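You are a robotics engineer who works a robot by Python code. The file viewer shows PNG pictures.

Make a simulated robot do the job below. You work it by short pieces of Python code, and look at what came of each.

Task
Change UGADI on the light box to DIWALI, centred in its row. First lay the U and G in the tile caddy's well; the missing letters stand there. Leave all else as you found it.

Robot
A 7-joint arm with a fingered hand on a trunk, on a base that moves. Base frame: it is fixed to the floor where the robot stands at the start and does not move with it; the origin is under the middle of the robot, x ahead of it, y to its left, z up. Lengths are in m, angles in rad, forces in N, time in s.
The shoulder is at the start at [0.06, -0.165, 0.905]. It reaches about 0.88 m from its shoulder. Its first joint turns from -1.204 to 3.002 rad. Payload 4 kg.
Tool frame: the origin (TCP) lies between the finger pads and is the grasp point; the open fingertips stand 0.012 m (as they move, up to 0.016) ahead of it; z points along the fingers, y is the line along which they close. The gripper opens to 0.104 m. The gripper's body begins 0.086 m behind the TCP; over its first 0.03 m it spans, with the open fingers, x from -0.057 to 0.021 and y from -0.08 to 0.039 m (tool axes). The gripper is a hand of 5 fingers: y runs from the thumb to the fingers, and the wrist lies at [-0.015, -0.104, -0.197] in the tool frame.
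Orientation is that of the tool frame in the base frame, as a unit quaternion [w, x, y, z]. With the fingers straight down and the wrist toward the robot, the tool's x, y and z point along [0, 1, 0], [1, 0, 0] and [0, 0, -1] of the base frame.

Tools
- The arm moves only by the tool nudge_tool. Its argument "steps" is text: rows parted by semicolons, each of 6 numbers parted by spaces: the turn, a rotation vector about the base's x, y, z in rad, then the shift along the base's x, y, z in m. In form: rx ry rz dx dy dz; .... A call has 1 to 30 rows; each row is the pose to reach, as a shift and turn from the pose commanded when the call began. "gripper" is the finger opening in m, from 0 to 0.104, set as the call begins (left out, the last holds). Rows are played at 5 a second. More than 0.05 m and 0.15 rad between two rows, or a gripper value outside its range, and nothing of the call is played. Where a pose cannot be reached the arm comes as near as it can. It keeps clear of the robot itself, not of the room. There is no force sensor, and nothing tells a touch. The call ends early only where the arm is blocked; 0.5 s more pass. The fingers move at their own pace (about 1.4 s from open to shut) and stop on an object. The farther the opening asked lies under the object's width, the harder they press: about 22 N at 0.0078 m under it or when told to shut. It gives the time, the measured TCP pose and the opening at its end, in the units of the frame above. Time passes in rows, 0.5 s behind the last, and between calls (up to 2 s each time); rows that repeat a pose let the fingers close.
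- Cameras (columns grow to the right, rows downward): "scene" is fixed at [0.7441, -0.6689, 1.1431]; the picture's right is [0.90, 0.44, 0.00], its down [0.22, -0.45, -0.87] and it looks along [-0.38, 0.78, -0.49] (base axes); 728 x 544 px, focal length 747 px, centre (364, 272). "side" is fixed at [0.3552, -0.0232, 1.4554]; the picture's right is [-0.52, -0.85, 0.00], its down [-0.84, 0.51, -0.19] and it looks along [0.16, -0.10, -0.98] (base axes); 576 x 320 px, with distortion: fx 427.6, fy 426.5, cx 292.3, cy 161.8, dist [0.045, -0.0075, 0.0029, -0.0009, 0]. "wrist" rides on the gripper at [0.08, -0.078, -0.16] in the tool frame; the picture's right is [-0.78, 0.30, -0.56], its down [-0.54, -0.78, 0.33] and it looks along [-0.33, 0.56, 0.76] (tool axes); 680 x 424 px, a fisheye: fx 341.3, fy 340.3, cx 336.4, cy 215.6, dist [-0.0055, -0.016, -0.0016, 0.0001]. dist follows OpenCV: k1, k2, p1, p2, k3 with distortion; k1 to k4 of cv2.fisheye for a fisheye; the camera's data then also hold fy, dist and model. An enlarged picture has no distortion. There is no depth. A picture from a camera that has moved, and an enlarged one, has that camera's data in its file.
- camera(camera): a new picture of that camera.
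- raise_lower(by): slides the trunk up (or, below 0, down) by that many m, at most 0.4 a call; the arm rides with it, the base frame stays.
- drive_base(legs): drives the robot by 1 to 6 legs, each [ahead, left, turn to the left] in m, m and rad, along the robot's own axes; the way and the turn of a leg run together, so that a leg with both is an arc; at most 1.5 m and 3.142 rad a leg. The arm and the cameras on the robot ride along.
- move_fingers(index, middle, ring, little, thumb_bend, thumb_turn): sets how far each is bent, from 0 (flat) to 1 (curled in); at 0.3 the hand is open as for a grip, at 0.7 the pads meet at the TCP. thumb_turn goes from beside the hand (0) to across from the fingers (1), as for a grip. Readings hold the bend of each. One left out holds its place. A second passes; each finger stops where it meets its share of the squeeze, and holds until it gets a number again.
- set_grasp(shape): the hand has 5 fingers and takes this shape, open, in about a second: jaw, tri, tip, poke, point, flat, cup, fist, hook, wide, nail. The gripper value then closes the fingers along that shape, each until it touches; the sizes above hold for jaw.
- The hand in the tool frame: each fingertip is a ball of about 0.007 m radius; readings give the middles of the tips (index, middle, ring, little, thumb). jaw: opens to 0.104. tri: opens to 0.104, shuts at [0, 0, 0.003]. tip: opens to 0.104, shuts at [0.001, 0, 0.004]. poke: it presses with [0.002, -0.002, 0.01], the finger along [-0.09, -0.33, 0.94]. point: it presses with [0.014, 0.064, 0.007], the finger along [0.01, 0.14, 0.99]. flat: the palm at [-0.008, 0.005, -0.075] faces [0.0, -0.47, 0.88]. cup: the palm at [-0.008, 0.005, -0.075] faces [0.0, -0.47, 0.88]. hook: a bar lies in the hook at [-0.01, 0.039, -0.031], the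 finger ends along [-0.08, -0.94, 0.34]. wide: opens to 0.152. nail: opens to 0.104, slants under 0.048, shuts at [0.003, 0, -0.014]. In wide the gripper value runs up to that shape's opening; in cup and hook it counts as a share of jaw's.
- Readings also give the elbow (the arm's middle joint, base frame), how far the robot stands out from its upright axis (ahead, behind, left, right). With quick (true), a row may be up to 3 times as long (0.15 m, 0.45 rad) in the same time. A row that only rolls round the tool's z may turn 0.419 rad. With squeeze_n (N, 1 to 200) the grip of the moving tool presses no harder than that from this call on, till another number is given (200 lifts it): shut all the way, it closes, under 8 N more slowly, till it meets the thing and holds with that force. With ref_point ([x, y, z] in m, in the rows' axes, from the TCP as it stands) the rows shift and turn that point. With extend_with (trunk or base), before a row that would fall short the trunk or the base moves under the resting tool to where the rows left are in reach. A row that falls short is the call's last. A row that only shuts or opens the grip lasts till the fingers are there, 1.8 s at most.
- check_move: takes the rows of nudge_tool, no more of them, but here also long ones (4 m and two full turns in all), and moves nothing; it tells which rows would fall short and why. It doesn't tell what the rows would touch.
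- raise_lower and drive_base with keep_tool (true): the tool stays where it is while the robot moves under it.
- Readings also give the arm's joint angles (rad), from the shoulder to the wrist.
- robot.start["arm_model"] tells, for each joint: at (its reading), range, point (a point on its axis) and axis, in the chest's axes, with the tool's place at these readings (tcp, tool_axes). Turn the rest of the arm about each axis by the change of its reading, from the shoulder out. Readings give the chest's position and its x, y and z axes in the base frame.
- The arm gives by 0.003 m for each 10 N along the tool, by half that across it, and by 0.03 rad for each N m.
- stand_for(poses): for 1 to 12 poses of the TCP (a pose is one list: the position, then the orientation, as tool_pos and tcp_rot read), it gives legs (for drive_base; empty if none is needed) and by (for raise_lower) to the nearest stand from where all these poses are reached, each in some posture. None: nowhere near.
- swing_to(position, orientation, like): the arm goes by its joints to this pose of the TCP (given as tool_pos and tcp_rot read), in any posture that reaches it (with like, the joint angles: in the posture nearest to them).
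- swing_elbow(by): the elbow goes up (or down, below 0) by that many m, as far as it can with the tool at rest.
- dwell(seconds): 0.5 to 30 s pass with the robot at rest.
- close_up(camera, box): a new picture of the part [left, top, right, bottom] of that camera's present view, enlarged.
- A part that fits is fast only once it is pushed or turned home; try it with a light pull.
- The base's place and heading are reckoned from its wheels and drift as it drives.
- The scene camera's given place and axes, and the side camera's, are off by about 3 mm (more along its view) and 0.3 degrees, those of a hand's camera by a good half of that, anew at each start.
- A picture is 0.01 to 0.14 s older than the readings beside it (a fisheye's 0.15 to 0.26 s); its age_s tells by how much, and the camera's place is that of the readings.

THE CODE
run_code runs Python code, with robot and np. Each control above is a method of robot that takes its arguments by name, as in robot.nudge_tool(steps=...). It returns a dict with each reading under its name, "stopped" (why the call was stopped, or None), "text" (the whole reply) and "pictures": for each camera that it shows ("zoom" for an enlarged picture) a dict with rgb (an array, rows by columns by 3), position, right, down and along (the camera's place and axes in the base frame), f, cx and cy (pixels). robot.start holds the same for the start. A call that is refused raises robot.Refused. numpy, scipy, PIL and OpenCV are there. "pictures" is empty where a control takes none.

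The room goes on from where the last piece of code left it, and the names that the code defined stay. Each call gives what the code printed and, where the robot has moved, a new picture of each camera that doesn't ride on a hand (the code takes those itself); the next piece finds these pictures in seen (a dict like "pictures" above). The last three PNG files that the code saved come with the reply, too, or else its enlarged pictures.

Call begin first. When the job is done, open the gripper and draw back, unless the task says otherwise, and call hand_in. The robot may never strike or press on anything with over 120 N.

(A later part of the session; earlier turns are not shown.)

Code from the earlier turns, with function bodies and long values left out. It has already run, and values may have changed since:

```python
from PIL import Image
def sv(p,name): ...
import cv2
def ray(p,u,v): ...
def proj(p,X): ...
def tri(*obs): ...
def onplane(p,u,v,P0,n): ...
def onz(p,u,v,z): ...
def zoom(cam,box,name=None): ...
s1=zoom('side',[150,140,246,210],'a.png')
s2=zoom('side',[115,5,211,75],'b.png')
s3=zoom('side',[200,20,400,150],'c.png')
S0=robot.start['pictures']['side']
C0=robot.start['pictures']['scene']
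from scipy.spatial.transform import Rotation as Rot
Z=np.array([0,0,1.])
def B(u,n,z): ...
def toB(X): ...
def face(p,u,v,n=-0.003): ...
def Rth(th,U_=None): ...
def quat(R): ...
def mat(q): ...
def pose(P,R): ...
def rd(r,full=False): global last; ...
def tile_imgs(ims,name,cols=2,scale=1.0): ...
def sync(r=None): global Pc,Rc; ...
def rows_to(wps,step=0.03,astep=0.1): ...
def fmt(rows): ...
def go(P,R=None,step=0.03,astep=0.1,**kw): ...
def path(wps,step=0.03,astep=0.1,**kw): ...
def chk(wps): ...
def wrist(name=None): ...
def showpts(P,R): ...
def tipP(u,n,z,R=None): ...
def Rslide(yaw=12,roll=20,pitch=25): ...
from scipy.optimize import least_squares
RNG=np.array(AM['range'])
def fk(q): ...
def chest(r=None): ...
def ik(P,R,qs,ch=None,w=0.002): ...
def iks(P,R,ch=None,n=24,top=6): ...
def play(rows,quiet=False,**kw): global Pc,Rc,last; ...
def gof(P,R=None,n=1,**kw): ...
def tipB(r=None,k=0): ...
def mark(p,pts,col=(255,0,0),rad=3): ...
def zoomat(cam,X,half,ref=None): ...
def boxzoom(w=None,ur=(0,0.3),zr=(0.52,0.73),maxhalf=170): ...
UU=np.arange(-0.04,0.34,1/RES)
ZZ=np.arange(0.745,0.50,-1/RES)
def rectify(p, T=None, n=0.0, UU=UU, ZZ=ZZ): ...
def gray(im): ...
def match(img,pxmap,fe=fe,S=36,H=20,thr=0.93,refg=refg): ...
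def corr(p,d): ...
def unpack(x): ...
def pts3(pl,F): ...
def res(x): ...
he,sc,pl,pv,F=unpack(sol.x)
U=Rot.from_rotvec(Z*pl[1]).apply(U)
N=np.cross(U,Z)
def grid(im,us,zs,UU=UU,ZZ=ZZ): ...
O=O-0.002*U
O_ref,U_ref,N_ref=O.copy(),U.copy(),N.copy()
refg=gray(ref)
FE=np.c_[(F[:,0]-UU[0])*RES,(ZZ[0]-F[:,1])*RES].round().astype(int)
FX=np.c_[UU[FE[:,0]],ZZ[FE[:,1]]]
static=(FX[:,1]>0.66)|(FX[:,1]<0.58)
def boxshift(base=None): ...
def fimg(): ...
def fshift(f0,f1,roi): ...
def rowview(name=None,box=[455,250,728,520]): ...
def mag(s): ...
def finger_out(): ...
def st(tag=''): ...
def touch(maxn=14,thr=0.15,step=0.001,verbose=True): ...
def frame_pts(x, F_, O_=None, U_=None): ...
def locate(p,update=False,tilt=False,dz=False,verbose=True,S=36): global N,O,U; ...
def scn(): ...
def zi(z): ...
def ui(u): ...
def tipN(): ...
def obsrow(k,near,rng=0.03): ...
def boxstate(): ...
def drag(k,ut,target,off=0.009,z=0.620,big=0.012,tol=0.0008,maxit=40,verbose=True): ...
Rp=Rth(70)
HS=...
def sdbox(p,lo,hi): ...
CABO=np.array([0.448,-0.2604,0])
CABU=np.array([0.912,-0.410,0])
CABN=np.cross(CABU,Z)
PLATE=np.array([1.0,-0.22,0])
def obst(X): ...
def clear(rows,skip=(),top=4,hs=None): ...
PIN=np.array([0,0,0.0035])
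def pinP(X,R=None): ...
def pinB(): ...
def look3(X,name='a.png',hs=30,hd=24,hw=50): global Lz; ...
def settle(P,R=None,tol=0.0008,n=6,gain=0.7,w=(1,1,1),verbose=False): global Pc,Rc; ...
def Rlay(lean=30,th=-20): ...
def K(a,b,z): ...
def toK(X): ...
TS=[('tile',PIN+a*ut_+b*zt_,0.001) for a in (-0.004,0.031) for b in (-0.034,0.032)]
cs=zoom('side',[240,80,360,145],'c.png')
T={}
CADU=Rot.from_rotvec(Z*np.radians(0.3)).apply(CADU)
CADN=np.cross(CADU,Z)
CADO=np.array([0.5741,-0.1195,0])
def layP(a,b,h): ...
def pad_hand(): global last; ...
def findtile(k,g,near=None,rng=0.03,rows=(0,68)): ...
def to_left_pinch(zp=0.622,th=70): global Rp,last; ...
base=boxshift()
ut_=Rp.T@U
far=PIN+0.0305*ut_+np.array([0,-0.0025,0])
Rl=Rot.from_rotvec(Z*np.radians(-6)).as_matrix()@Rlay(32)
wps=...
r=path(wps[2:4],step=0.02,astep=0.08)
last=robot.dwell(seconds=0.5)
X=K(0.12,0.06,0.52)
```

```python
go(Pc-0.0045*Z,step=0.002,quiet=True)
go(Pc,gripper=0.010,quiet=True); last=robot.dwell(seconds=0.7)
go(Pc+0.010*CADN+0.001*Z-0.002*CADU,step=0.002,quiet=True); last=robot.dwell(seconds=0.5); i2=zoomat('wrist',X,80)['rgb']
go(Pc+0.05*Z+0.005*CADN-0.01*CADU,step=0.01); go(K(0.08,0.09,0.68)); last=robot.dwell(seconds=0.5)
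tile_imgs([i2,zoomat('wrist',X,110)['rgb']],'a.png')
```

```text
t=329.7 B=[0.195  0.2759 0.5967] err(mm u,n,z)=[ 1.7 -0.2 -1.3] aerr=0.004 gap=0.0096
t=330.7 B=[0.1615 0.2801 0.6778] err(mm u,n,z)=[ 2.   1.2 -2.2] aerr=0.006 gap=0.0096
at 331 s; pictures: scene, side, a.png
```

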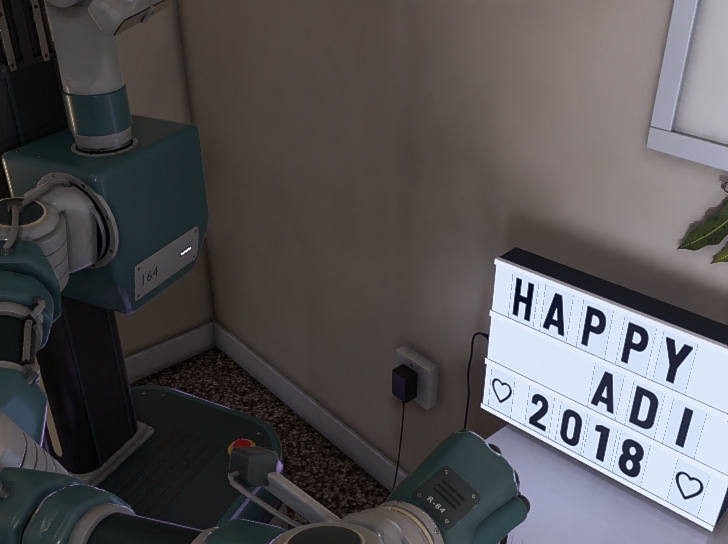

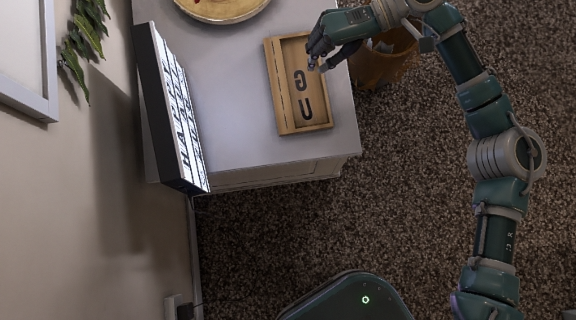

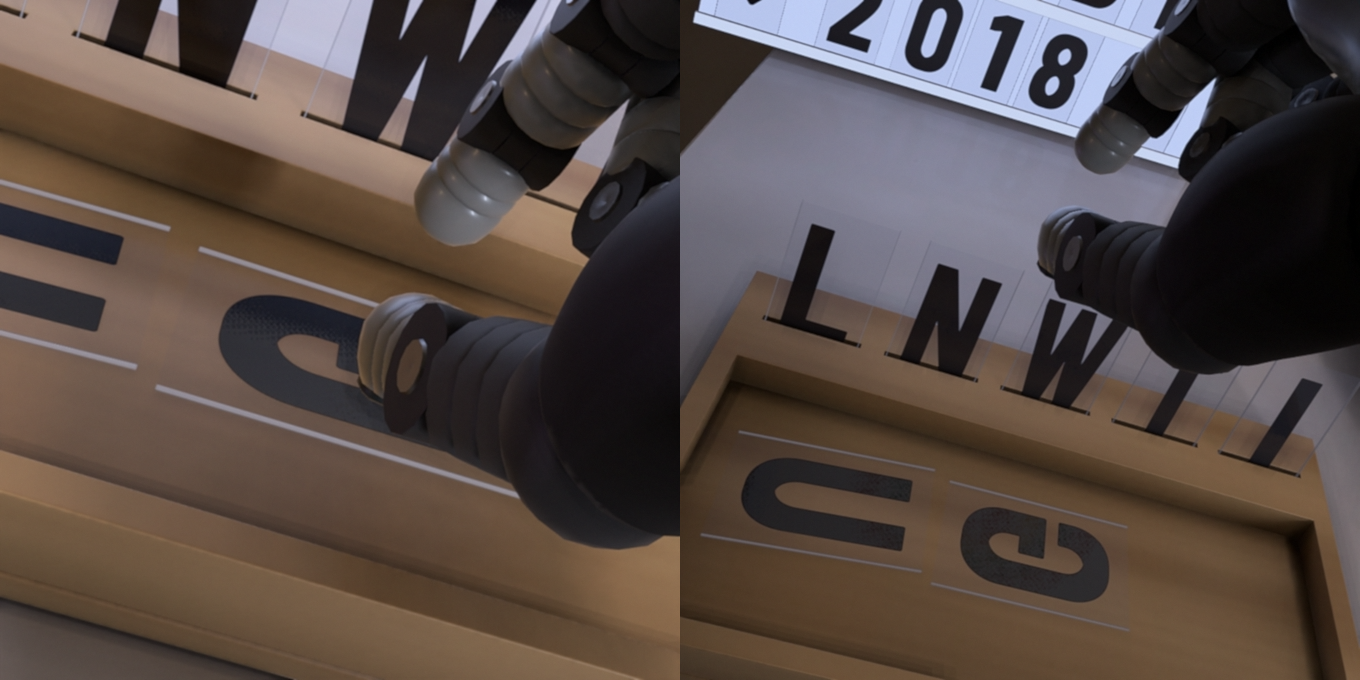

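```python
locate(scn(),update=True)
def chest_at(a,b,hd,z):
    c=CABO+a*CABU+b*CABN+z*Z; return c,Rot.from_rotvec(Z*np.radians(hd)).as_matrix()
Rs=Rslide(-24,22,8)
tests={'insR':(B(0.325,0,0.645),Rth(-27)),'insR2':(B(0.307,0,0.645),Rth(-15)),'pickI':(K(0.219,0.018,0.575),Rth(-15,CADU)),'pickL':(K(0.04,0.018,0.575),Rth(-15,CADU)),
 'padR':(tipP(0.29,0.005,0.62),Rs),'padM':(tipP(0.13,0.005,0.62),Rs),'padL':(tipP(0.01,0.005,0.62),Rs),'pinL':(B(-0.012,0,0.622),Rth(70)),'parkA':(K(0.012,0.02,0.552),Rth(70,CADU))}
seeds=[np.array([0.9,0.5,-0.7,1.3,1.0,-1.0,0.3]),np.array([0.6,0.2,-0.5,1.3,-0.3,-1.0,1.8]),np.array([1.2,0.5,-1.5,1.3,0,-1.2,0.2])]
for cand in [(-0.02,0.30,66,0.90),(-0.02,0.30,66,0.82),(-0.08,0.30,66,0.85),(-0.08,0.31,45,0.85)]:
    ch=chest_at(*cand); print(cand,ch[0])
    for k,(P,R) in tests.items():
        best=None
        for s in seeds:
            q,e,el=ik(P,R,s,ch); m=np.min(np.r_[q-RNG[:,0],RNG[:,1]-q])
            sc_=(e>0.002,-m)
            if best is None or sc_<best[0]: best=(sc_,q,e,el)
        print('  ',k,f'e={best[2]:.3f} m={-best[0][1]:.2f}',np.round(best[1],2),np.round(best[3],2))
```

```text
locate n=63 rms=0.49 du=0.03 dn=0.77 yaw=0.378 tilt=0.00 dz=-0.00 | dn left 1.76 right -0.21
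(-0.02, 0.3, 66, 0.9) [ 0.3068 -0.5258  0.9   ]
   insR e=0.000 m=0.81 [ 0.94  0.7  -0.48  0.99  1.34 -1.2  -0.07] [ 0.77 -0.42  0.76]
   insR2 e=0.000 m=0.89 [ 0.99  0.78 -0.72  1.18  1.23 -1.11  0.11] [ 0.78 -0.43  0.78]
   pickI e=0.000 m=0.54 [ 0.52  1.47 -0.9   1.97  1.18 -0.58  0.65] [ 0.8  -0.64  0.86]
   pickL e=0.000 m=0.31 [ 0.86  1.11 -1.24  2.2   0.63 -0.98  1.28] [ 0.8  -0.54  0.8 ]
   padR e=0.000 m=0.32 [ 1.57  0.33 -2.24  1.38  0.66 -1.57 -2.34] [ 0.7  -0.28  0.89]
   padM e=0.000 m=0.24 [ 1.45  0.01 -2.08  1.18  0.7  -1.77 -2.38] [ 0.6  -0.22  0.85]
   padL e=0.000 m=0.09 [ 1.31 -0.31 -1.93  0.79  0.58 -1.82 -2.52] [ 0.49 -0.21  0.81]
   pinL e=0.000 m=0.16 [ 1.19 -0.25 -1.61  0.8   0.04 -1.78  0.51] [ 0.51 -0.22  0.78]
   parkA e=0.000 m=0.00 [ 0.41  0.16 -1.08  1.71 -0.9  -2.01  0.14] [ 0.57 -0.42  0.59]
(-0.02, 0.3, 66, 0.82) [ 0.3068 -0.5258  0.82  ]
   insR e=0.000 m=0.69 [ 1.07  0.73 -0.49  1.03  1.33 -1.32  0.03] [ 0.78 -0.41  0.71]
   insR2 e=0.000 m=0.74 [ 1.12  0.78 -0.69  1.2   1.23 -1.27  0.16] [ 0.78 -0.42  0.73]
   pickI e=0.000 m=0.46 [ 0.06  0.9   0.22  2.05  1.09 -1.39  0.34] [ 0.74 -0.62  0.61]
   pickL e=0.000 m=0.22 [ 1.04  1.15 -1.19  2.29  0.86 -1.12  1.24] [ 0.81 -0.53  0.75]
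   padR e=0.000 m=0.38 [ 0.61 -0.01 -0.31  1.51 -0.87 -1.53  2.62] [ 0.56 -0.34  0.55]
   padM e=0.000 m=0.17 [ 0.69 -0.23 -0.55  1.31 -0.99 -1.72  2.81] [ 0.49 -0.3   0.58]
   padL e=0.000 m=0.09 [ 1.5  -0.26 -1.91  0.97  0.71 -1.92 -2.54] [ 0.51 -0.2   0.79]
   pinL e=0.000 m=0.15 [ 1.11 -0.23 -1.18  0.96 -0.4  -1.86  0.18] [ 0.51 -0.23  0.68]
   parkA e=0.000 m=0.00 [ 0.39  0.08 -0.94  1.87 -1.06 -2.01 -0.16] [ 0.55 -0.41  0.51]
(-0.08, 0.3, 66, 0.85) [ 0.252  -0.5012  0.85  ]
   insR e=0.000 m=0.69 [ 1.09  0.73 -0.45  0.81  1.36 -1.32 -0.19] [ 0.72 -0.39  0.75]
   insR2 e=0.000 m=0.77 [ 1.07  0.8  -0.62  1.06  1.27 -1.24 -0.04] [ 0.73 -0.41  0.75]
   pickI e=0.000 m=0.62 [-0.01  0.84  0.34  1.89  1.13 -1.37  0.11] [ 0.67 -0.6   0.63]
   pickL e=0.000 m=0.29 [ 0.38  1.15 -0.53  2.23  0.89 -1.1   0.92] [ 0.73 -0.57  0.72]
   padR e=0.000 m=0.38 [ 0.55  0.08 -0.23  1.51 -0.81 -1.41  2.63] [ 0.52 -0.35  0.57]
   padM e=0.000 m=0.25 [ 1.62  0.18 -2.13  1.41  0.76 -1.76 -2.37] [ 0.6  -0.22  0.86]
   padL e=0.000 m=0.13 [ 1.51 -0.1  -2.    1.16  0.75 -1.88 -2.43] [ 0.51 -0.19  0.82]
   pinL e=0.000 m=0.15 [ 1.05 -0.05 -1.21  1.15 -0.37 -1.86  0.2 ] [ 0.51 -0.23  0.69]
   parkA e=0.000 m=0.00 [ 0.4   0.3  -0.98  1.94 -0.88 -2.01 -0.01] [ 0.56 -0.42  0.55]
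(-0.08, 0.31, 45, 0.85) [ 0.2479 -0.5103  0.85  ]
   insR e=0.013 m=0.10 [ 1.45  0.1  -0.19  0.13  0.92 -1.21 -0.51] [ 0.66 -0.36  0.83]
   insR2 e=0.000 m=0.44 [ 1.31  0.05 -0.13  0.47  0.64 -1.29 -0.4 ] [ 0.65 -0.36  0.78]
   pickI e=0.000 m=0.82 [ 0.74  0.84 -0.65  1.69  1.21 -1.16  0.2 ] [ 0.7  -0.64  0.69]
   pickL e=0.000 m=0.52 [ 0.73  0.6  -0.8   1.99  0.83 -1.31  0.67] [ 0.67 -0.57  0.64]
   padR e=0.000 m=0.19 [ 0.74 -0.21 -0.53  1.14 -0.82 -1.31  2.75] [ 0.51 -0.36  0.62]
   padM e=0.000 m=0.00 [ 0.77 -0.4  -0.81  1.02 -0.83 -1.56  2.95] [ 0.46 -0.32  0.64]
   padL e=0.042 m=0.00 [ 0.84 -0.4  -1.13  1.1  -0.55 -1.69  3.  ] [ 0.46 -0.31  0.65]
   pinL e=0.023 m=0.00 [ 1.21 -0.4  -1.57  0.93 -0.05 -1.64  0.36] [ 0.5  -0.27  0.74]
   parkA e=0.000 m=0.00 [ 0.73  0.07 -1.41  1.7  -0.6  -2.01  0.17] [ 0.57 -0.42  0.6 ]
at 331 s; pictures: 684_zoom.png
```

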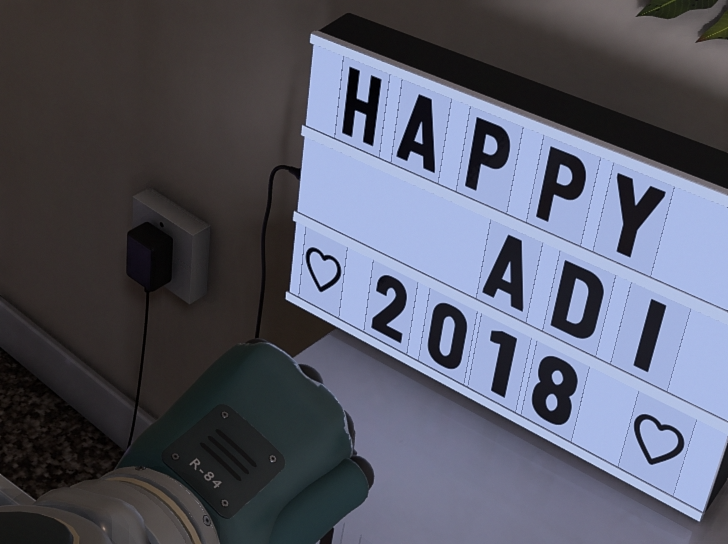

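```python
sync(); go(B(0.06,0.16,0.72),Rth(0),quiet=True)
r=rd(robot.raise_lower(by=0.12,keep_tool=True),True); sync()
Rr=Rth(-15)
go(pinP(B(0.07,0.075,0.66),Rr),Rr,gripper=0.012,squeeze_n=200); last=robot.dwell(seconds=2); rd(last,True)
X=np.array(last['tool_pos'])+0.02*U+0.02*Z
ha=zoomat('scene',X,70); hb=zoomat('wrist',X,110); sv(ha,'a.png'); sv(hb,'b.png'); Ph,Rh=np.array(last['tool_pos']),mat(last['tcp_rot'])
```

```text
t=335.4 pos=[0.5575, -0.0904, 0.7211] B=[0.0607 0.1591 0.7211] gap=0.0096 stopped=None
 bend=[0.66, 0.93, 0.95, 0.96, 0.67, 1.0] tips=[[0.0006, 0.0128, 0.0041], [-0.0081, -0.0033, -0.0476], [-0.0254, -0.0065, -0.0548], [-0.036, -0.0079, -0.0618], [0.0003, -0.013, 0.0028]]
 q=[1.531, 0.833, -1.367, 1.628, 1.864, -1.175, -0.522] elbow=[0.3014, -0.404, 0.863] base=[0.0014, 0.0001, -0.003] chest=[0.0023, -0.0019, 0.8695]
t=336.8 B=[0.0727 0.0757 0.6642] err(mm u,n,z)=[1.8 0.7 0.8] aerr=0.005 gap=0.0117
t=338.8 pos=[0.5936, -0.0142, 0.6644] B=[0.0728 0.0757 0.6644] gap=0.0117 stopped=None
 bend=[0.66, 0.93, 0.95, 0.96, 0.66, 1.0] tips=[[0.0006, 0.0128, 0.0041], [-0.0081, -0.0033, -0.0476], [-0.0254, -0.0065, -0.0548], [-0.036, -0.0079, -0.0618], [0.0007, -0.014, 0.0021]]
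 q=[1.429, 0.517, -1.367, 1.216, 1.972, -1.248, -0.576] elbow=[0.3638, -0.3168, 0.8288] base=[0.0014, 0.0001, -0.003] chest=[0.0028, -0.0014, 0.8694]
at 339 s; pictures: scene, side, a.png, b.png
```

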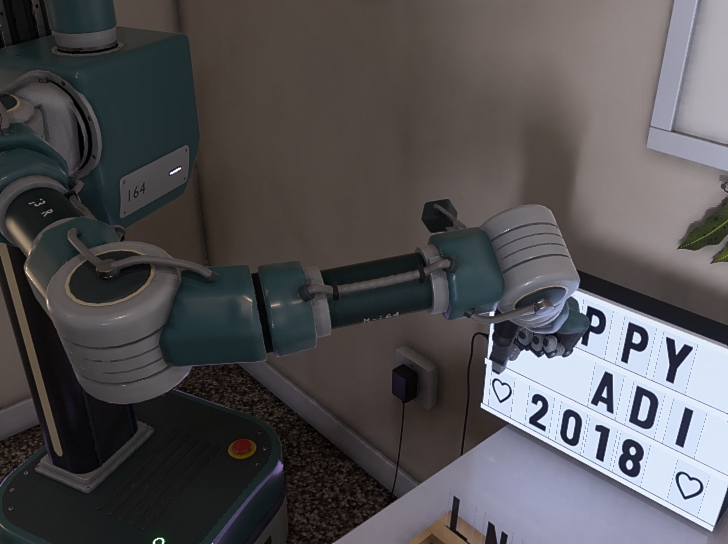

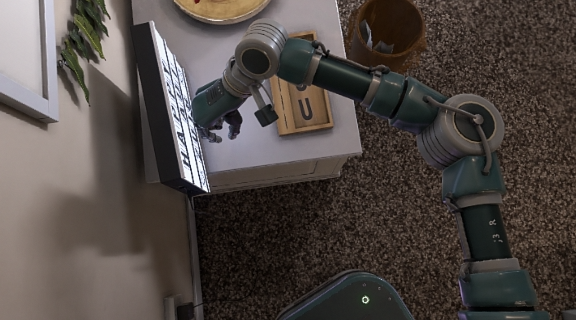

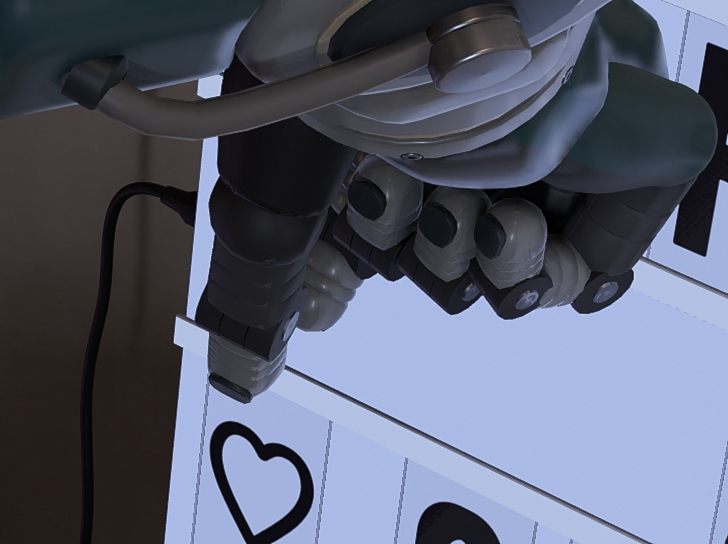

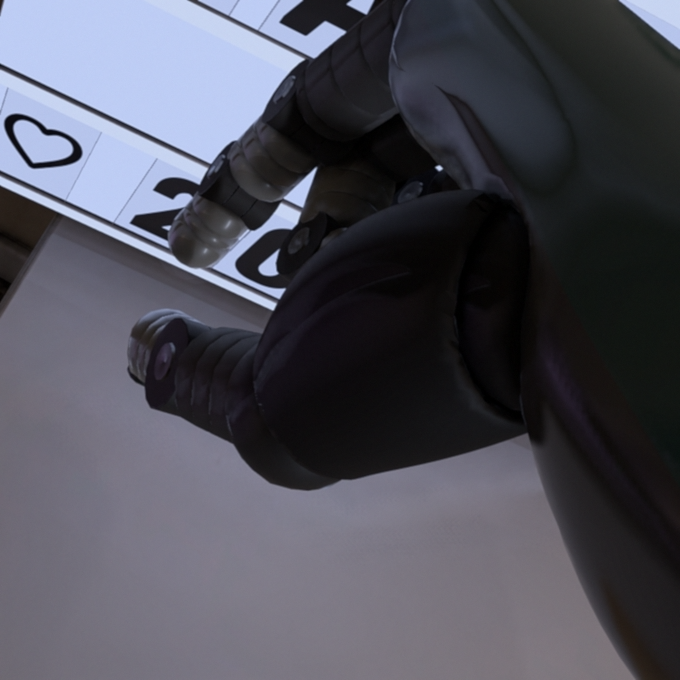

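```python
hac=corr(ha,sc); pin=Ph+Rh@PIN
for q in [(365,280),(400,280),(455,314),(510,318),(560,308),(590,313),(632,280),(240,402),(315,331)]:
    X=onplane(hac,*q,Ph,Rh[:,1]); print(q,toB(X)-toB(pin),Rh.T@(X-Ph))
for q,x in [((470,293),-0.035),((527,298),-0.047),((604,292),-0.057)]:
    X=onplane(hac,*q,Ph+x*Rh[:,0],Rh[:,0]); print('disc',toB(X)-toB(pin),Rh.T@(X-Ph))
R_start=mat([0,0.707,0.707,0])
go(B(0.05,0.2,0.78),Rth(0),quiet=True)
wps=[(np.array([0.40,-0.36,0.80]),R_start),(np.array([0.30,-0.50,0.82]),Rot.from_rotvec(Z*np.radians(-70)).as_matrix()@R_start)]
chk(wps); path(wps[:1]); w=wrist(); path(wps[1:]); last=robot.dwell(seconds=0.5); rd(last,True); w5=wrist(); tile_imgs([w['rgb'],w5['rgb']],'a.png')
```

```text
(365, 280) [ 0.0163 -0.0001  0.0207] [-0.0103 -0.     -0.0207]
(400, 280) [ 0.024  -0.0001  0.0245] [-0.0168  0.     -0.0264]
(455, 314) [ 0.037  -0.0001  0.0224] [-0.0298 -0.     -0.0278]
(510, 318) [ 0.0488 -0.0001  0.0273] [-0.0399 -0.     -0.0356]
(560, 308) [ 0.0588 -0.0002  0.0346] [-0.0477  0.     -0.0454]
(590, 313) [ 0.0651 -0.0002  0.0365] [-0.0532  0.     -0.0488]
(632, 280) [ 0.0724 -0.0002  0.0479] [-0.0573  0.     -0.0617]
(240, 402) [-0.0095  0.     -0.0235] [0.003  0.     0.0286]
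(315, 331) [ 0.0063 -0.      0.003 ] [-0.0053  0.     -0.001 ]
disc [0.0475 0.0155 0.041 ] [-0.035  -0.0157 -0.0485]
disc [0.0626 0.0224 0.0509] [-0.047  -0.0226 -0.062 ]
disc [0.0735 0.0135 0.0529] [-0.057  -0.0137 -0.0668]
every row is in reach
fingertips at the last pose, as now bent (base frame): [[0.305, -0.511, 0.817], [0.291, -0.5, 0.869], [0.274, -0.502, 0.876], [0.263, -0.505, 0.883], [0.295, -0.487, 0.818]]
t=343.5 B=[-0.0086  0.4647  0.8004] err(mm u,n,z)=[2.1 1.6 0.4] aerr=0.005 gap=0.0117
t=346.6 B=[-0.0656  0.6284  0.8198] err(mm u,n,z)=[-0.4  2.1 -0.2] aerr=0.008 gap=0.0117
t=347.1 pos=[0.2985, -0.5018, 0.8202] B=[-0.0661  0.6284  0.8202] gap=0.0117 stopped=None
 bend=[0.66, 0.93, 0.95, 0.96, 0.66, 1.0] tips=[[0.0006, 0.0128, 0.0041], [-0.0081, -0.0033, -0.0476], [-0.0254, -0.0065, -0.0548], [-0.036, -0.0079, -0.0618], [0.0007, -0.014, 0.0021]]
 q=[1.63, 1.878, -1.093, 2.194, 1.189, -1.932, 1.321] elbow=[-0.0248, -0.4936, 0.8767] base=[0.0014, 0.0001, -0.003] chest=[-0.0001, -0.0034, 0.8739]
at 347 s; pictures: scene, side, a.png
```

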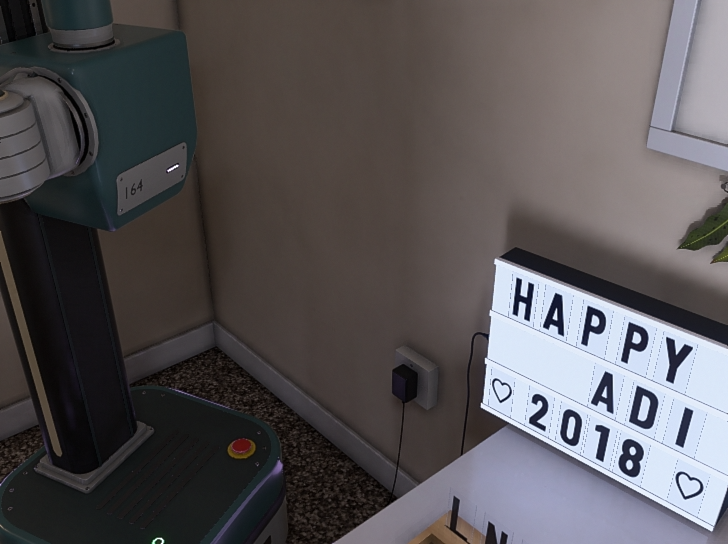

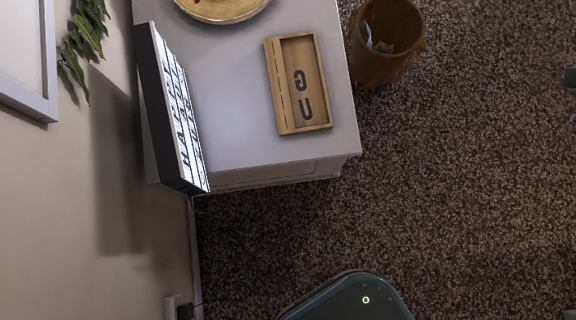

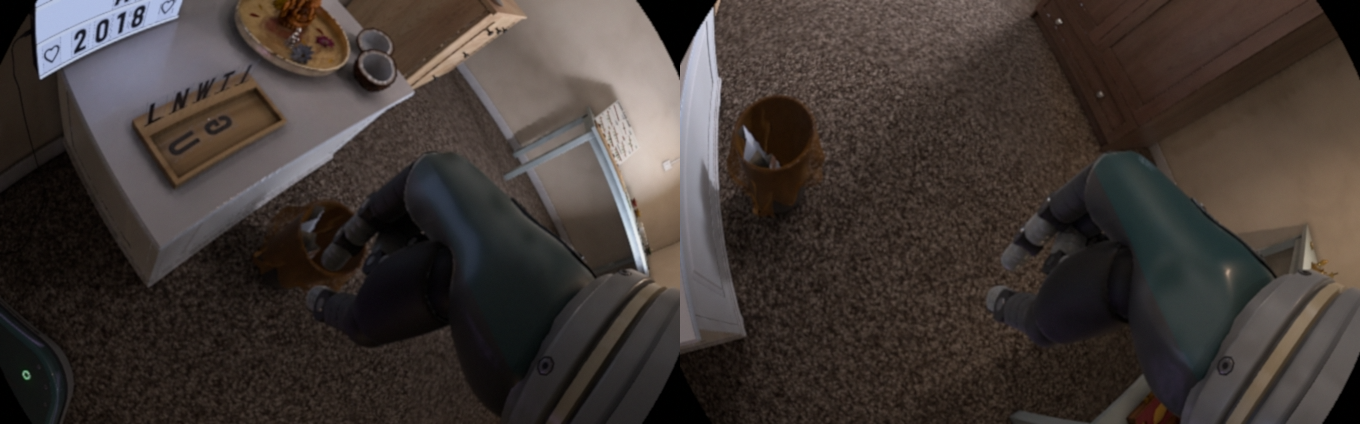

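```python
def floormap(p,xs=np.arange(-1.2,1.4,0.004),ys=np.arange(0.6,-2.0,-0.004),z=0):
    g=np.stack(np.meshgrid(xs,ys),-1).reshape(-1,2); X=np.c_[g,np.full(len(g),z)]
    px=proj(p,X); px[((X-p['position'])@p['along'])<-0.1]=-10
    px=px.reshape(len(ys),len(xs),2).astype(np.float32); im=cv2.remap(p['rgb'],px[...,0],px[...,1],cv2.INTER_LINEAR)
    im=np.clip(im.astype(float)*1.6,0,255).astype(np.uint8)
    f=lambda x,y:(int((x-xs[0])/0.004),int((ys[0]-y)/0.004))
    for v in np.arange(-1,1.5,0.5): cv2.putText(im,f'{v}',f(v,0.55),0,0.4,(255,255,0))
    for v in np.arange(-2,0.6,0.5): cv2.putText(im,f'{v}',f(-1.19,v),0,0.4,(255,255,0))
    for c,hd in [((0,0),0),(tuple((CABO-0.06*CABU+0.31*CABN)[:2]),66)]:
        Rz=Rot.from_rotvec(Z*np.radians(hd)).as_matrix()[:2,:2]
        cv2.polylines(im,[np.array([f(*(np.array(c)+Rz@[a,b])) for a,b in [(.24,.24),(.24,-.24),(-.24,-.24),(-.24,.24)]])],True,(0,255,0))
    return im
R2=Rot.from_rotvec(Z*np.radians(-125)).as_matrix()@R_start
wps=[(np.array([0.12,-0.52,0.80]),R2)]
chk(wps)
try:
    path(wps)
except RuntimeError as e: print(e)
last=robot.dwell(seconds=0.5); w6=wrist('b.png')
tile_imgs([floormap(w5),floormap(w6)],'a.png')
```

```text
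every row is in reach
fingertips at the last pose, as now bent (base frame): [[0.114, -0.531, 0.797], [0.115, -0.513, 0.849], [0.103, -0.5, 0.856], [0.095, -0.493, 0.863], [0.128, -0.509, 0.798]]
t=349.5 B=[-0.2321  0.6976  0.8002] err(mm u,n,z)=[-0.7 -0.6  0.2] aerr=0.008 gap=0.0117
at 350 s; pictures: scene, side, b.png, a.png
```

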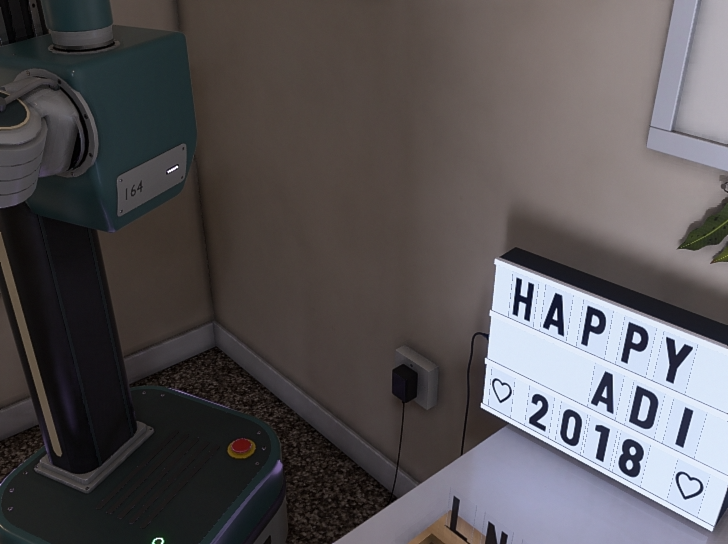

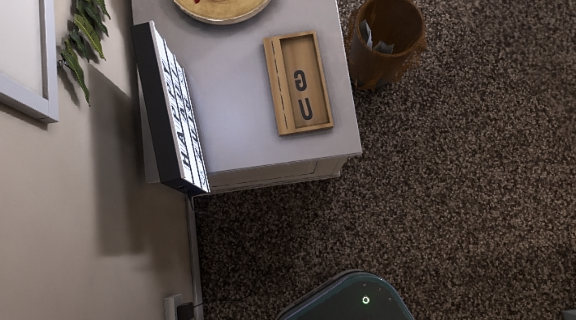

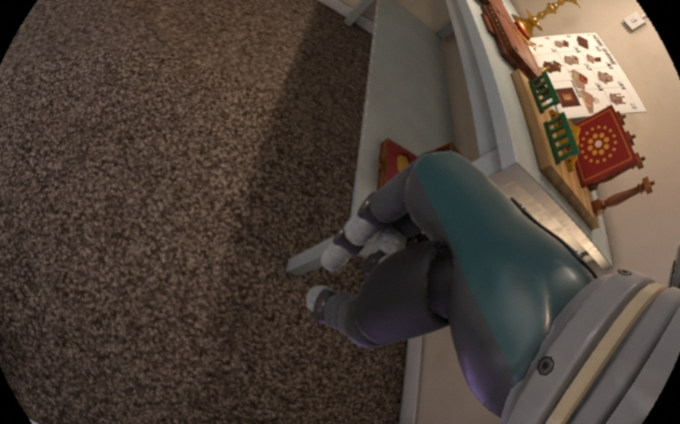

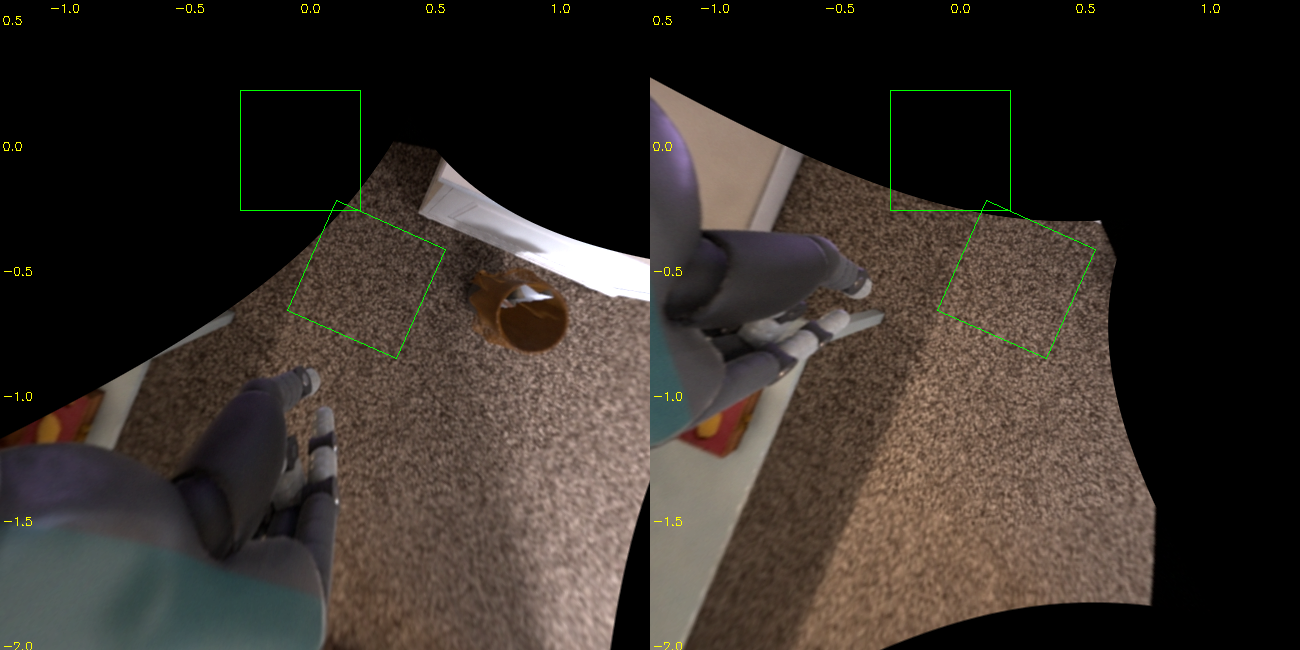

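```python
rd(last,True)
wps=[(np.array([0.30,-0.50,0.82]),Rot.from_rotvec(Z*np.radians(-70)).as_matrix()@R_start),(np.array([0.40,-0.30,0.82]),R_start)]
r=path(wps); rd(r,True)
scene_frame=(O.copy(),U.copy(),N.copy()); CAD0=(CADO.copy(),CADU.copy()); CAB0=(CABO.copy(),CABU.copy(),PLATE.copy())
r=rd(robot.drive_base(legs=[[0.06,-0.43,0],[0,0,1.15]]),True); print(r['stands out'])
```

```text
t=350.0 pos=[0.1205, -0.5203, 0.8006] B=[-0.2308  0.6984  0.8006] gap=0.0117 stopped=None
 bend=[0.66, 0.93, 0.95, 0.96, 0.66, 1.0] tips=[[0.0006, 0.0128, 0.0041], [-0.0081, -0.0033, -0.0476], [-0.0254, -0.0065, -0.0548], [-0.036, -0.0079, -0.0618], [0.0007, -0.014, 0.0021]]
 q=[1.075, 2.438, -0.927, 2.302, 1.485, -1.88, 2.082] elbow=[-0.1535, -0.3951, 1.0016] base=[0.0014, 0.0001, -0.003] chest=[-0.0008, -0.0037, 0.8712]
t=355.0 B=[-0.0275  0.4075  0.8211] err(mm u,n,z)=[0.8 1.7 1.1] aerr=0.003 gap=0.0117
t=355.0 pos=[0.4003, -0.3019, 0.8211] B=[-0.0275  0.4075  0.8211] gap=0.0117 stopped=None
 bend=[0.66, 0.93, 0.95, 0.96, 0.66, 1.0] tips=[[0.0006, 0.0128, 0.0041], [-0.0081, -0.0033, -0.0476], [-0.0254, -0.0065, -0.0548], [-0.036, -0.0079, -0.0618], [0.0007, -0.014, 0.0021]]
 q=[1.019, 1.567, -0.456, 2.276, 1.51, -1.513, 0.709] elbow=[0.079, -0.5045, 0.8787] base=[0.0014, 0.0001, -0.003] chest=[0.0011, -0.0037, 0.8714]
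t=360.9 pos=[0.4846, -0.1686, 0.8208] B=[0.014  0.2553 0.8208] gap=0.0117 stopped=None
 bend=[0.66, 0.93, 0.95, 0.96, 0.66, 1.0] tips=[[0.0006, 0.0128, 0.0041], [-0.0081, -0.0033, -0.0476], [-0.0254, -0.0065, -0.0548], [-0.036, -0.0079, -0.0618], [0.0007, -0.014, 0.0021]]
 q=[1.019, 1.569, -0.456, 2.276, 1.51, -1.511, 0.71] elbow=[0.5568, -0.5423, 0.8825] base=[0.0551, -0.4309, 1.196] chest=[0.061, -0.4308, 0.871]
[0.442, 0.24, 0.24, 0.576]
at 361 s; pictures: scene, side
```

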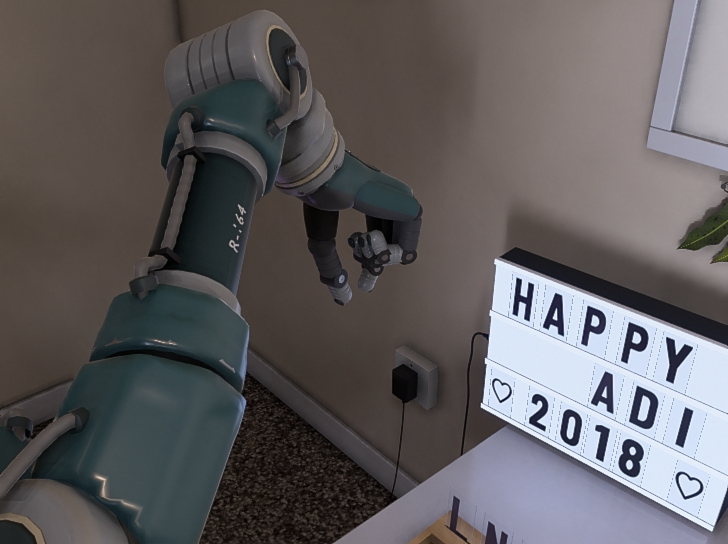

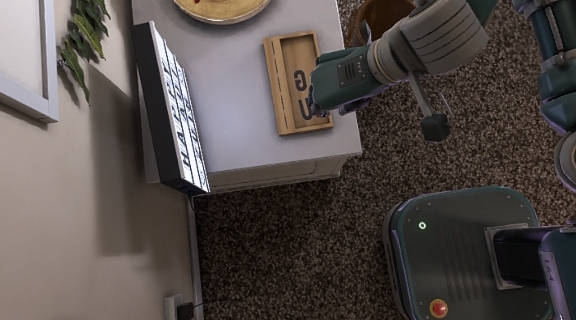

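```python
r=rd(robot.drive_base(legs=[[-0.005,-0.225,0]]),True); sync()
r=rd(robot.swing_elbow(by=-0.15),True); sync()
Rv=Rot.from_rotvec(U*np.radians(25)).as_matrix()@Rth(-20)
wps=[(B(0.26,0.13,0.72),Rv)]
clear(rows_to(wps)); chk(wps); r=path(wps); last=robot.dwell(seconds=0.5); rd(last,True); w=wrist('a.png')
```

```text
t=363.3 pos=[0.6975, -0.2592, 0.8189] B=[0.2441 0.2794 0.8189] gap=0.0117 stopped=None
 bend=[0.66, 0.93, 0.95, 0.96, 0.66, 1.0] tips=[[0.0006, 0.0128, 0.0041], [-0.0081, -0.0033, -0.0476], [-0.0254, -0.0065, -0.0548], [-0.036, -0.0079, -0.0618], [0.0007, -0.014, 0.0021]]
 q=[1.019, 1.569, -0.456, 2.276, 1.51, -1.51, 0.71] elbow=[0.7674, -0.6324, 0.8836] base=[0.2726, -0.521, 1.195] chest=[0.2723, -0.52, 0.8716]
t=363.7 pos=[0.6978, -0.2593, 0.8189] B=[0.2444 0.2794 0.8189] gap=0.0117 stopped=None
 bend=[0.66, 0.93, 0.95, 0.96, 0.66, 1.0] tips=[[0.0006, 0.0128, 0.0041], [-0.0081, -0.0033, -0.0476], [-0.0254, -0.0065, -0.0548], [-0.036, -0.0079, -0.0618], [0.0007, -0.014, 0.0021]]
 q=[1.018, 1.569, -0.456, 2.276, 1.51, -1.511, 0.71] elbow=[0.7674, -0.6324, 0.8836] base=[0.273, -0.5211, 1.195] chest=[0.2726, -0.5201, 0.8716]
clearance: [(('statue', 'palm2'), np.float64(0.099), 5), (('box', 'iDIP'), np.float64(0.102), 5), (('statue', 'palm'), np.float64(0.105), 5), (('statue', 'lMCP'), np.float64(0.105), 5)] of 6
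every row is in reach
fingertips at the last pose, as now bent (base frame): [[0.757, -0.107, 0.723], [0.772, -0.146, 0.759], [0.788, -0.155, 0.758], [0.8, -0.161, 0.76], [0.751, -0.13, 0.713]]
t=365.9 B=[0.2599 0.1284 0.7234] err(mm u,n,z)=[-0.1 -1.6  3.4] aerr=0.004 gap=0.0117
t=366.4 pos=[0.757, -0.1195, 0.7237] B=[0.26   0.1284 0.7237] gap=0.0117 stopped=None
 bend=[0.66, 0.93, 0.95, 0.96, 0.66, 1.0] tips=[[0.0006, 0.0128, 0.0041], [-0.0081, -0.0033, -0.0476], [-0.0254, -0.0065, -0.0548], [-0.036, -0.0079, -0.0618], [0.0007, -0.014, 0.0021]]
 q=[0.764, 1.553, -0.838, 1.963, 1.463, -0.382, 0.421] elbow=[0.7703, -0.6269, 0.8639] base=[0.273, -0.5211, 1.195] chest=[0.2736, -0.5188, 0.8706]
at 366 s; pictures: scene, side, a.png
```

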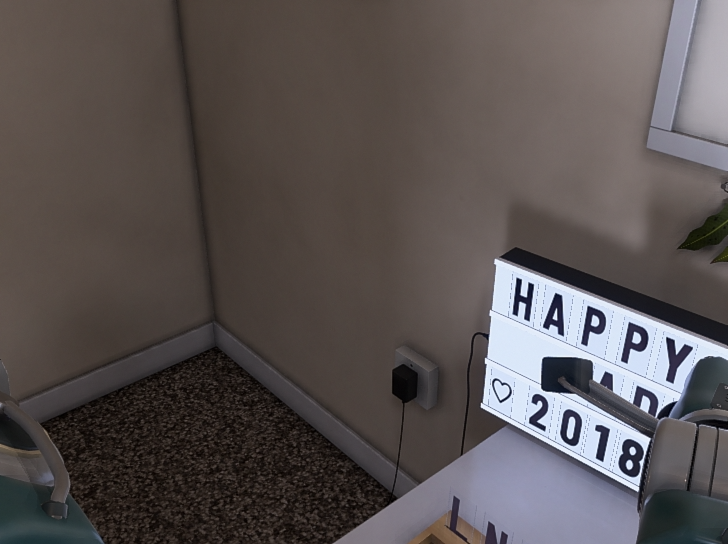

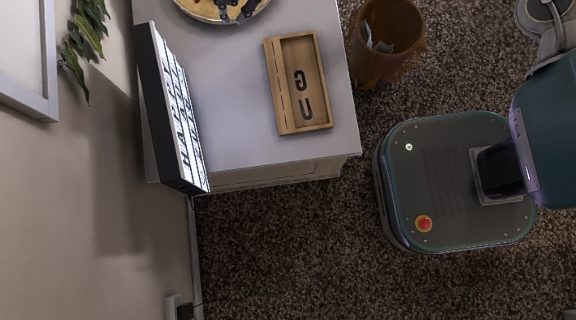

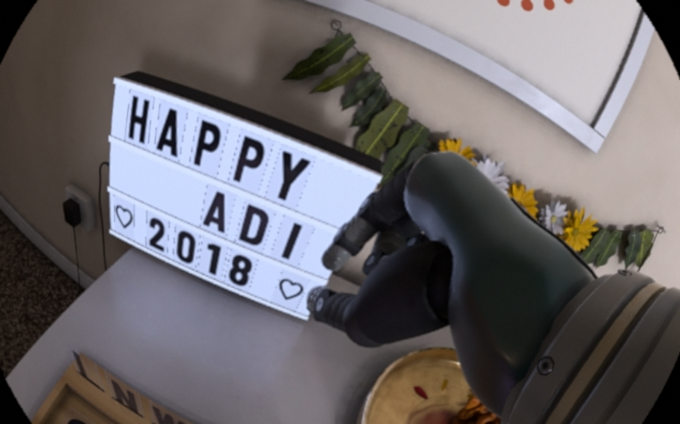

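```python
bz=boxzoom(); bzc=corr(bz,he)
im,pm=rectify(bzc); Image.fromarray(grid(im,np.arange(-0.03,0.34,0.01),np.arange(0.51,0.745,0.01))).save('a.png')
x=locate(bzc,dz=True,S=70)
g=np.stack(np.meshgrid(UU,ZZ),-1).reshape(-1,2)
def rect_x(p,x):
    px=(proj(p,frame_pts(x,g))-0.5).reshape(-1,len(UU),2).astype(np.float32)
    return cv2.remap(p['rgb'],px[...,0],px[...,1],cv2.INTER_CUBIC),px+0.5
im,pm=rect_x(bzc,x); ks=np.where(static)[0]; m=match(im,pm,fe=FE[ks],S=20,thr=0.9,refg=refg)
cen={'H':0.041,'A':0.083,'P1':0.130,'P2':0.177,'Y':0.219}; cen2={'h1':0.026,'2':0.082,'0':0.125,'1':0.161,'8':0.198,'h2':0.263}
def tile_of(f):
    c=cen if f[1]>0.62 else cen2; return min(c,key=lambda k:abs(c[k]-f[0]))
for t in list(cen)+list(cen2):
    d=[a[1]/4 for k,a in m.items() if tile_of(FX[ks[k]])==t]
    if d: print(t,len(d),np.round(np.mean(d,0),2),np.round(np.std(d,0),2))
Image.fromarray(grid(im,np.arange(-0.03,0.34,0.01),np.arange(0.51,0.745,0.01))).save('a.png')
```

```text
locate n=44 rms=0.59 du=-18.26 dn=-11.08 yaw=2.276 tilt=0.00 dz=-1.79 | dn left -5.18 right -16.98
H 12 [ 0.07 -0.02] [0.04 0.07]
A 10 [0.05 0.09] [0.03 0.08]
P1 6 [ 0.03 -0.12] [0.04 0.05]
P2 6 [-0.15 -0.07] [0.03 0.07]
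Y 7 [0.02 0.01] [0.05 0.1 ]
2 6 [-1.19  0.75] [0.04 0.12]
0 1 [-1.47  0.74] [0. 0.]
1 5 [-0.55  0.68] [0.07 0.08]
8 6 [-0.09  0.76] [0.05 0.17]
h2 4 [0.57 0.92] [0.04 0.07]
at 366 s; pictures: a.png
```

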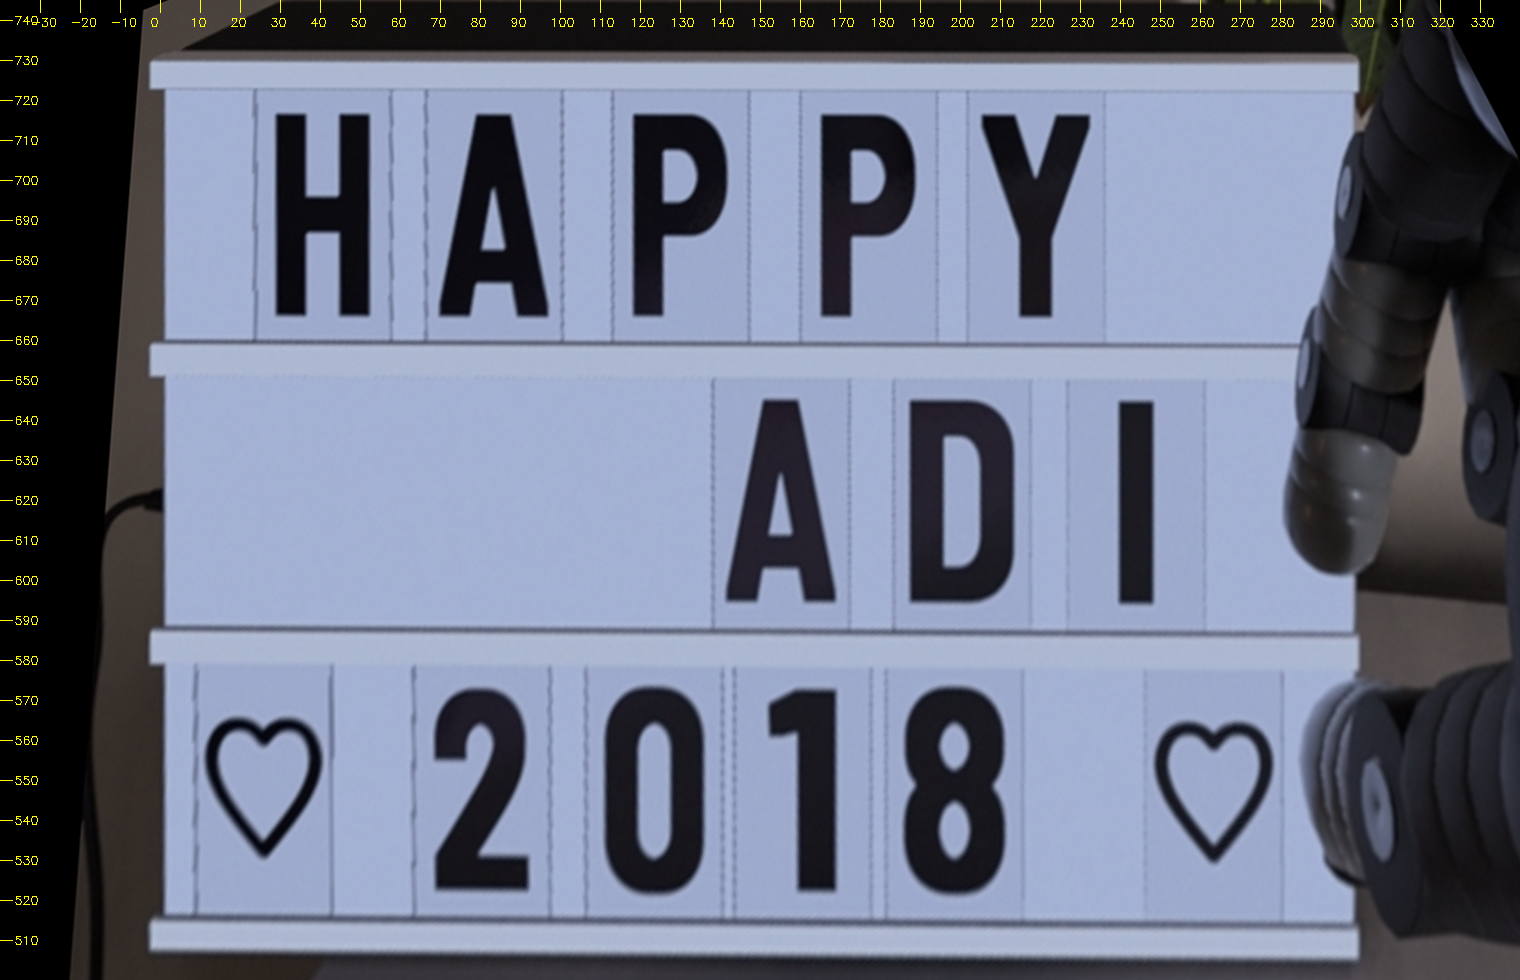

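```python
TID=np.array([list(cen)+list(cen2)][0]); FT=np.array([list(TID).index(tile_of(f)) if s else -1 for f,s in zip(FX,static)])
def matches(p,x0,S=24):
    im,pm=rect_x(p,x0); ks=np.where(static)[0]; m=match(im,pm,fe=FE[ks],S=S,thr=0.9,refg=refg)
    d=np.array([a[1] for a in m.values()]); med=np.median(d,0); m={k:a for k,a in m.items() if np.linalg.norm(a[1]-med)<12}
    return ks[list(m)],np.array([a[0] for a in m.values()])
def multi_locate(ps,x0,update=True):
    global O,U,N
    ms=[matches(p,x0) for p in ps]; nt=len(TID); n_=len(ps)
    def f(y):
        x=np.r_[y[:3],0,y[3]]; tn=y[4:4+nt]; tu=y[4+nt:4+2*nt]; pv=y[4+2*nt:].reshape(n_,6); out=[]
        for p,(ks,px),d in zip(ps,ms,pv):
            X=frame_pts(x,FX[ks])+tn[FT[ks]][:,None]*N+tu[FT[ks]][:,None]*U
            out.append((proj(corr(p,d),X)-px).ravel()/0.3)
        s=np.where(np.arange(nt)<5,0.0002,0.001)
        return np.concatenate(out+[tn/s,tu/s,(pv[:,:3]/0.0012).ravel(),(pv[:,3:]/0.0004).ravel()])
    s=least_squares(f,np.r_[x0[:3],x0[4],np.zeros(2*nt+6*n_)],loss='soft_l1',x_scale=1e-3); y=s.x
    print('rms',0.3*np.sqrt(np.mean(s.fun**2)),'du,dn,yaw,dz',y[:4]*[1e3,1e3,57.3,1e3]); print('tn',np.round(y[4:4+nt]*1e3,1),'tu',np.round(y[4+nt:4+2*nt]*1e3,1)); print(np.round(y[4+2*nt:].reshape(n_,6)*1e3,1))
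    if update:
        c=O+U*(0.1485+y[0])+N*y[1]; U=Rot.from_rotvec(Z*y[2]).apply(U); N=np.cross(U,Z); O=c-0.1485*U+Z*y[3]
    return y
Rw=np.eye(3); tw=np.zeros(3)
def setworld():
    global Rw,tw,CADO,CADU,CADN,CABO,CABU,CABN,PLATE
    Ow,Uw,Nw=scene_frame; ang=np.arctan2(np.cross(Uw,U)[2],Uw@U); Rw=Rot.from_rotvec(Z*ang).as_matrix(); tw=O-Rw@Ow
    CADO=Rw@CAD0[0]+tw; CADU=Rw@CAD0[1]; CADN=np.cross(CADU,Z); CABO=Rw@CAB0[0]+tw; CABU=Rw@CAB0[1]; CABN=np.cross(CABU,Z); PLATE=Rw@CAB0[2]+tw
    print('world->odo',np.degrees(ang),tw)
def toodo(p):
    q=dict(p); q['position']=Rw@p['position']+tw
    for k in('right','down','along'): q[k]=Rw@p[k]
    return q
def scn(): return toodo(corr(zoom('scene',[455,240,728,544]),sc))
def zoomat(cam,X,half,ref=None):
    ref=ref or {'scene':toodo(corr(C0,sc)),'side':toodo(corr(S0,sd_))}.get(cam) or corr(wrist(),he)
    x,y=proj(ref,X)[0]; h,w=ref['rgb'].shape[:2]
    hy=half*(h/w) if cam!='wrist' else half
    x=np.clip(x,half,w-half); y=np.clip(y,hy,h-hy)
    z=zoom(cam,[x-half,y-hy,x+half,y+hy])
    return corr(z,he) if cam=='wrist' else toodo(corr(z,sc if cam=='scene' else sd_))
# side camera correction from known points (world frame)
kp=[(s3,(236,283),T['BL'][0]),(s3,(276,268),T['wBL'][0]),(s3,(237,45),T['wBR'][0]),(s3,(256,268),T['slotL_l'][0]),(s3,(219,51),T['slotI_r'][0]),(cs,(265,237),T['wBL'][0]),(cs,(432,211),T['wFL'][0]),(cs,(227,239),T['slotL_l'][0]),
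    (s1,(254,160),O_ref+0.0005*U_ref+0.003*N_ref+0.7305*Z),(s2,(238,69),O_ref+0.2975*U_ref+0.003*N_ref+0.7305*Z)]
s=least_squares(lambda d:np.r_[np.concatenate([(proj(corr(p,d),X)[0]-q)*0.85/p['f']/0.0007 for p,q,X in kp]),d[:3]/0.005,d[3:]/0.004],np.zeros(6),x_scale=1e-3); sd_=s.x; print(sd_,np.round(s.fun,1))
ps=[bzc]
for P,R in [(B(0.25,0.09,0.63),Rth(-15)),(B(0.20,0.12,0.64),Rot.from_rotvec(U*np.radians(25)).as_matrix()@Rth(-5)),(B(0.33,0.06,0.67),Rth(-20))]:
    P=P-0.018*U-0.012*N; go(P,R); last=robot.dwell(seconds=0.6); ps.append(corr(boxzoom(),he))
rd(last,True)
y=multi_locate(ps,x); setworld()
tile_imgs([p['rgb'] for p in ps],'a.png',4,0.6)
```

```text
[-0.0025 -0.0012 -0.0037 -0.0006 -0.0013  0.0041] [ 0.4 -0.3 -0.3 -0.3  1.1  0.2  0.4  0.4 -0.2 -0.7 -0.6  1.  -0.2 -0.1
 -0.5  0.6  1.  -1.3 -1.2  0.7 -0.5 -0.2 -0.7 -0.2 -0.3  1. ]
t=368.6 B=[0.2334 0.0779 0.6328] err(mm u,n,z)=[ 1.4 -0.1  2.8] aerr=0.005 gap=0.0117
t=370.6 B=[0.1798 0.1077 0.6416] err(mm u,n,z)=[-2.2 -0.3  1.6] aerr=0.005 gap=0.0117
t=373.0 B=[0.3136 0.0467 0.6718] err(mm u,n,z)=[ 1.6 -1.3  1.8] aerr=0.003 gap=0.0117
t=373.6 pos=[0.8319, -0.0567, 0.6713] B=[0.3131 0.0463 0.6713] gap=0.0117 stopped=None
 bend=[0.66, 0.93, 0.95, 0.96, 0.66, 1.0] tips=[[0.0006, 0.0128, 0.0041], [-0.0081, -0.0033, -0.0476], [-0.0254, -0.0065, -0.0548], [-0.036, -0.0079, -0.0618], [0.0007, -0.014, 0.0021]]
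 q=[1.075, 1.07, -0.86, 1.295, 1.555, -1.086, 0.108] elbow=[0.7731, -0.4826, 0.8017] base=[0.273, -0.5211, 1.195] chest=[0.2745, -0.5203, 0.8736]
rms 0.21953708898473787 du,dn,yaw,dz [-17.8915 -11.6928   2.0865   0.0838]
tn [ 0.1  0.2 -0.2 -0.2 -0.   0.   0.4  0.3  0.2  0.2  0.2] tu [ 0.1  0.2 -0.  -0.2 -0.  -0.  -1.  -1.3 -0.6 -0.2  0.2]
[[ 1.8 -0.2  1.2  0.9 -1.   0.3]
 [-0.4 -0.4 -0.8 -0.9  0.1 -0.4]
 [-0.7  1.1  0.4 -0.7  0.2  0.6]
 [-1.2 -1.3 -0.4  0.2  0.3 -0.2]]
world->odo 2.086373280140646 [-0.0119 -0.0086  0.0001]
at 374 s; pictures: scene, side, a.png
```

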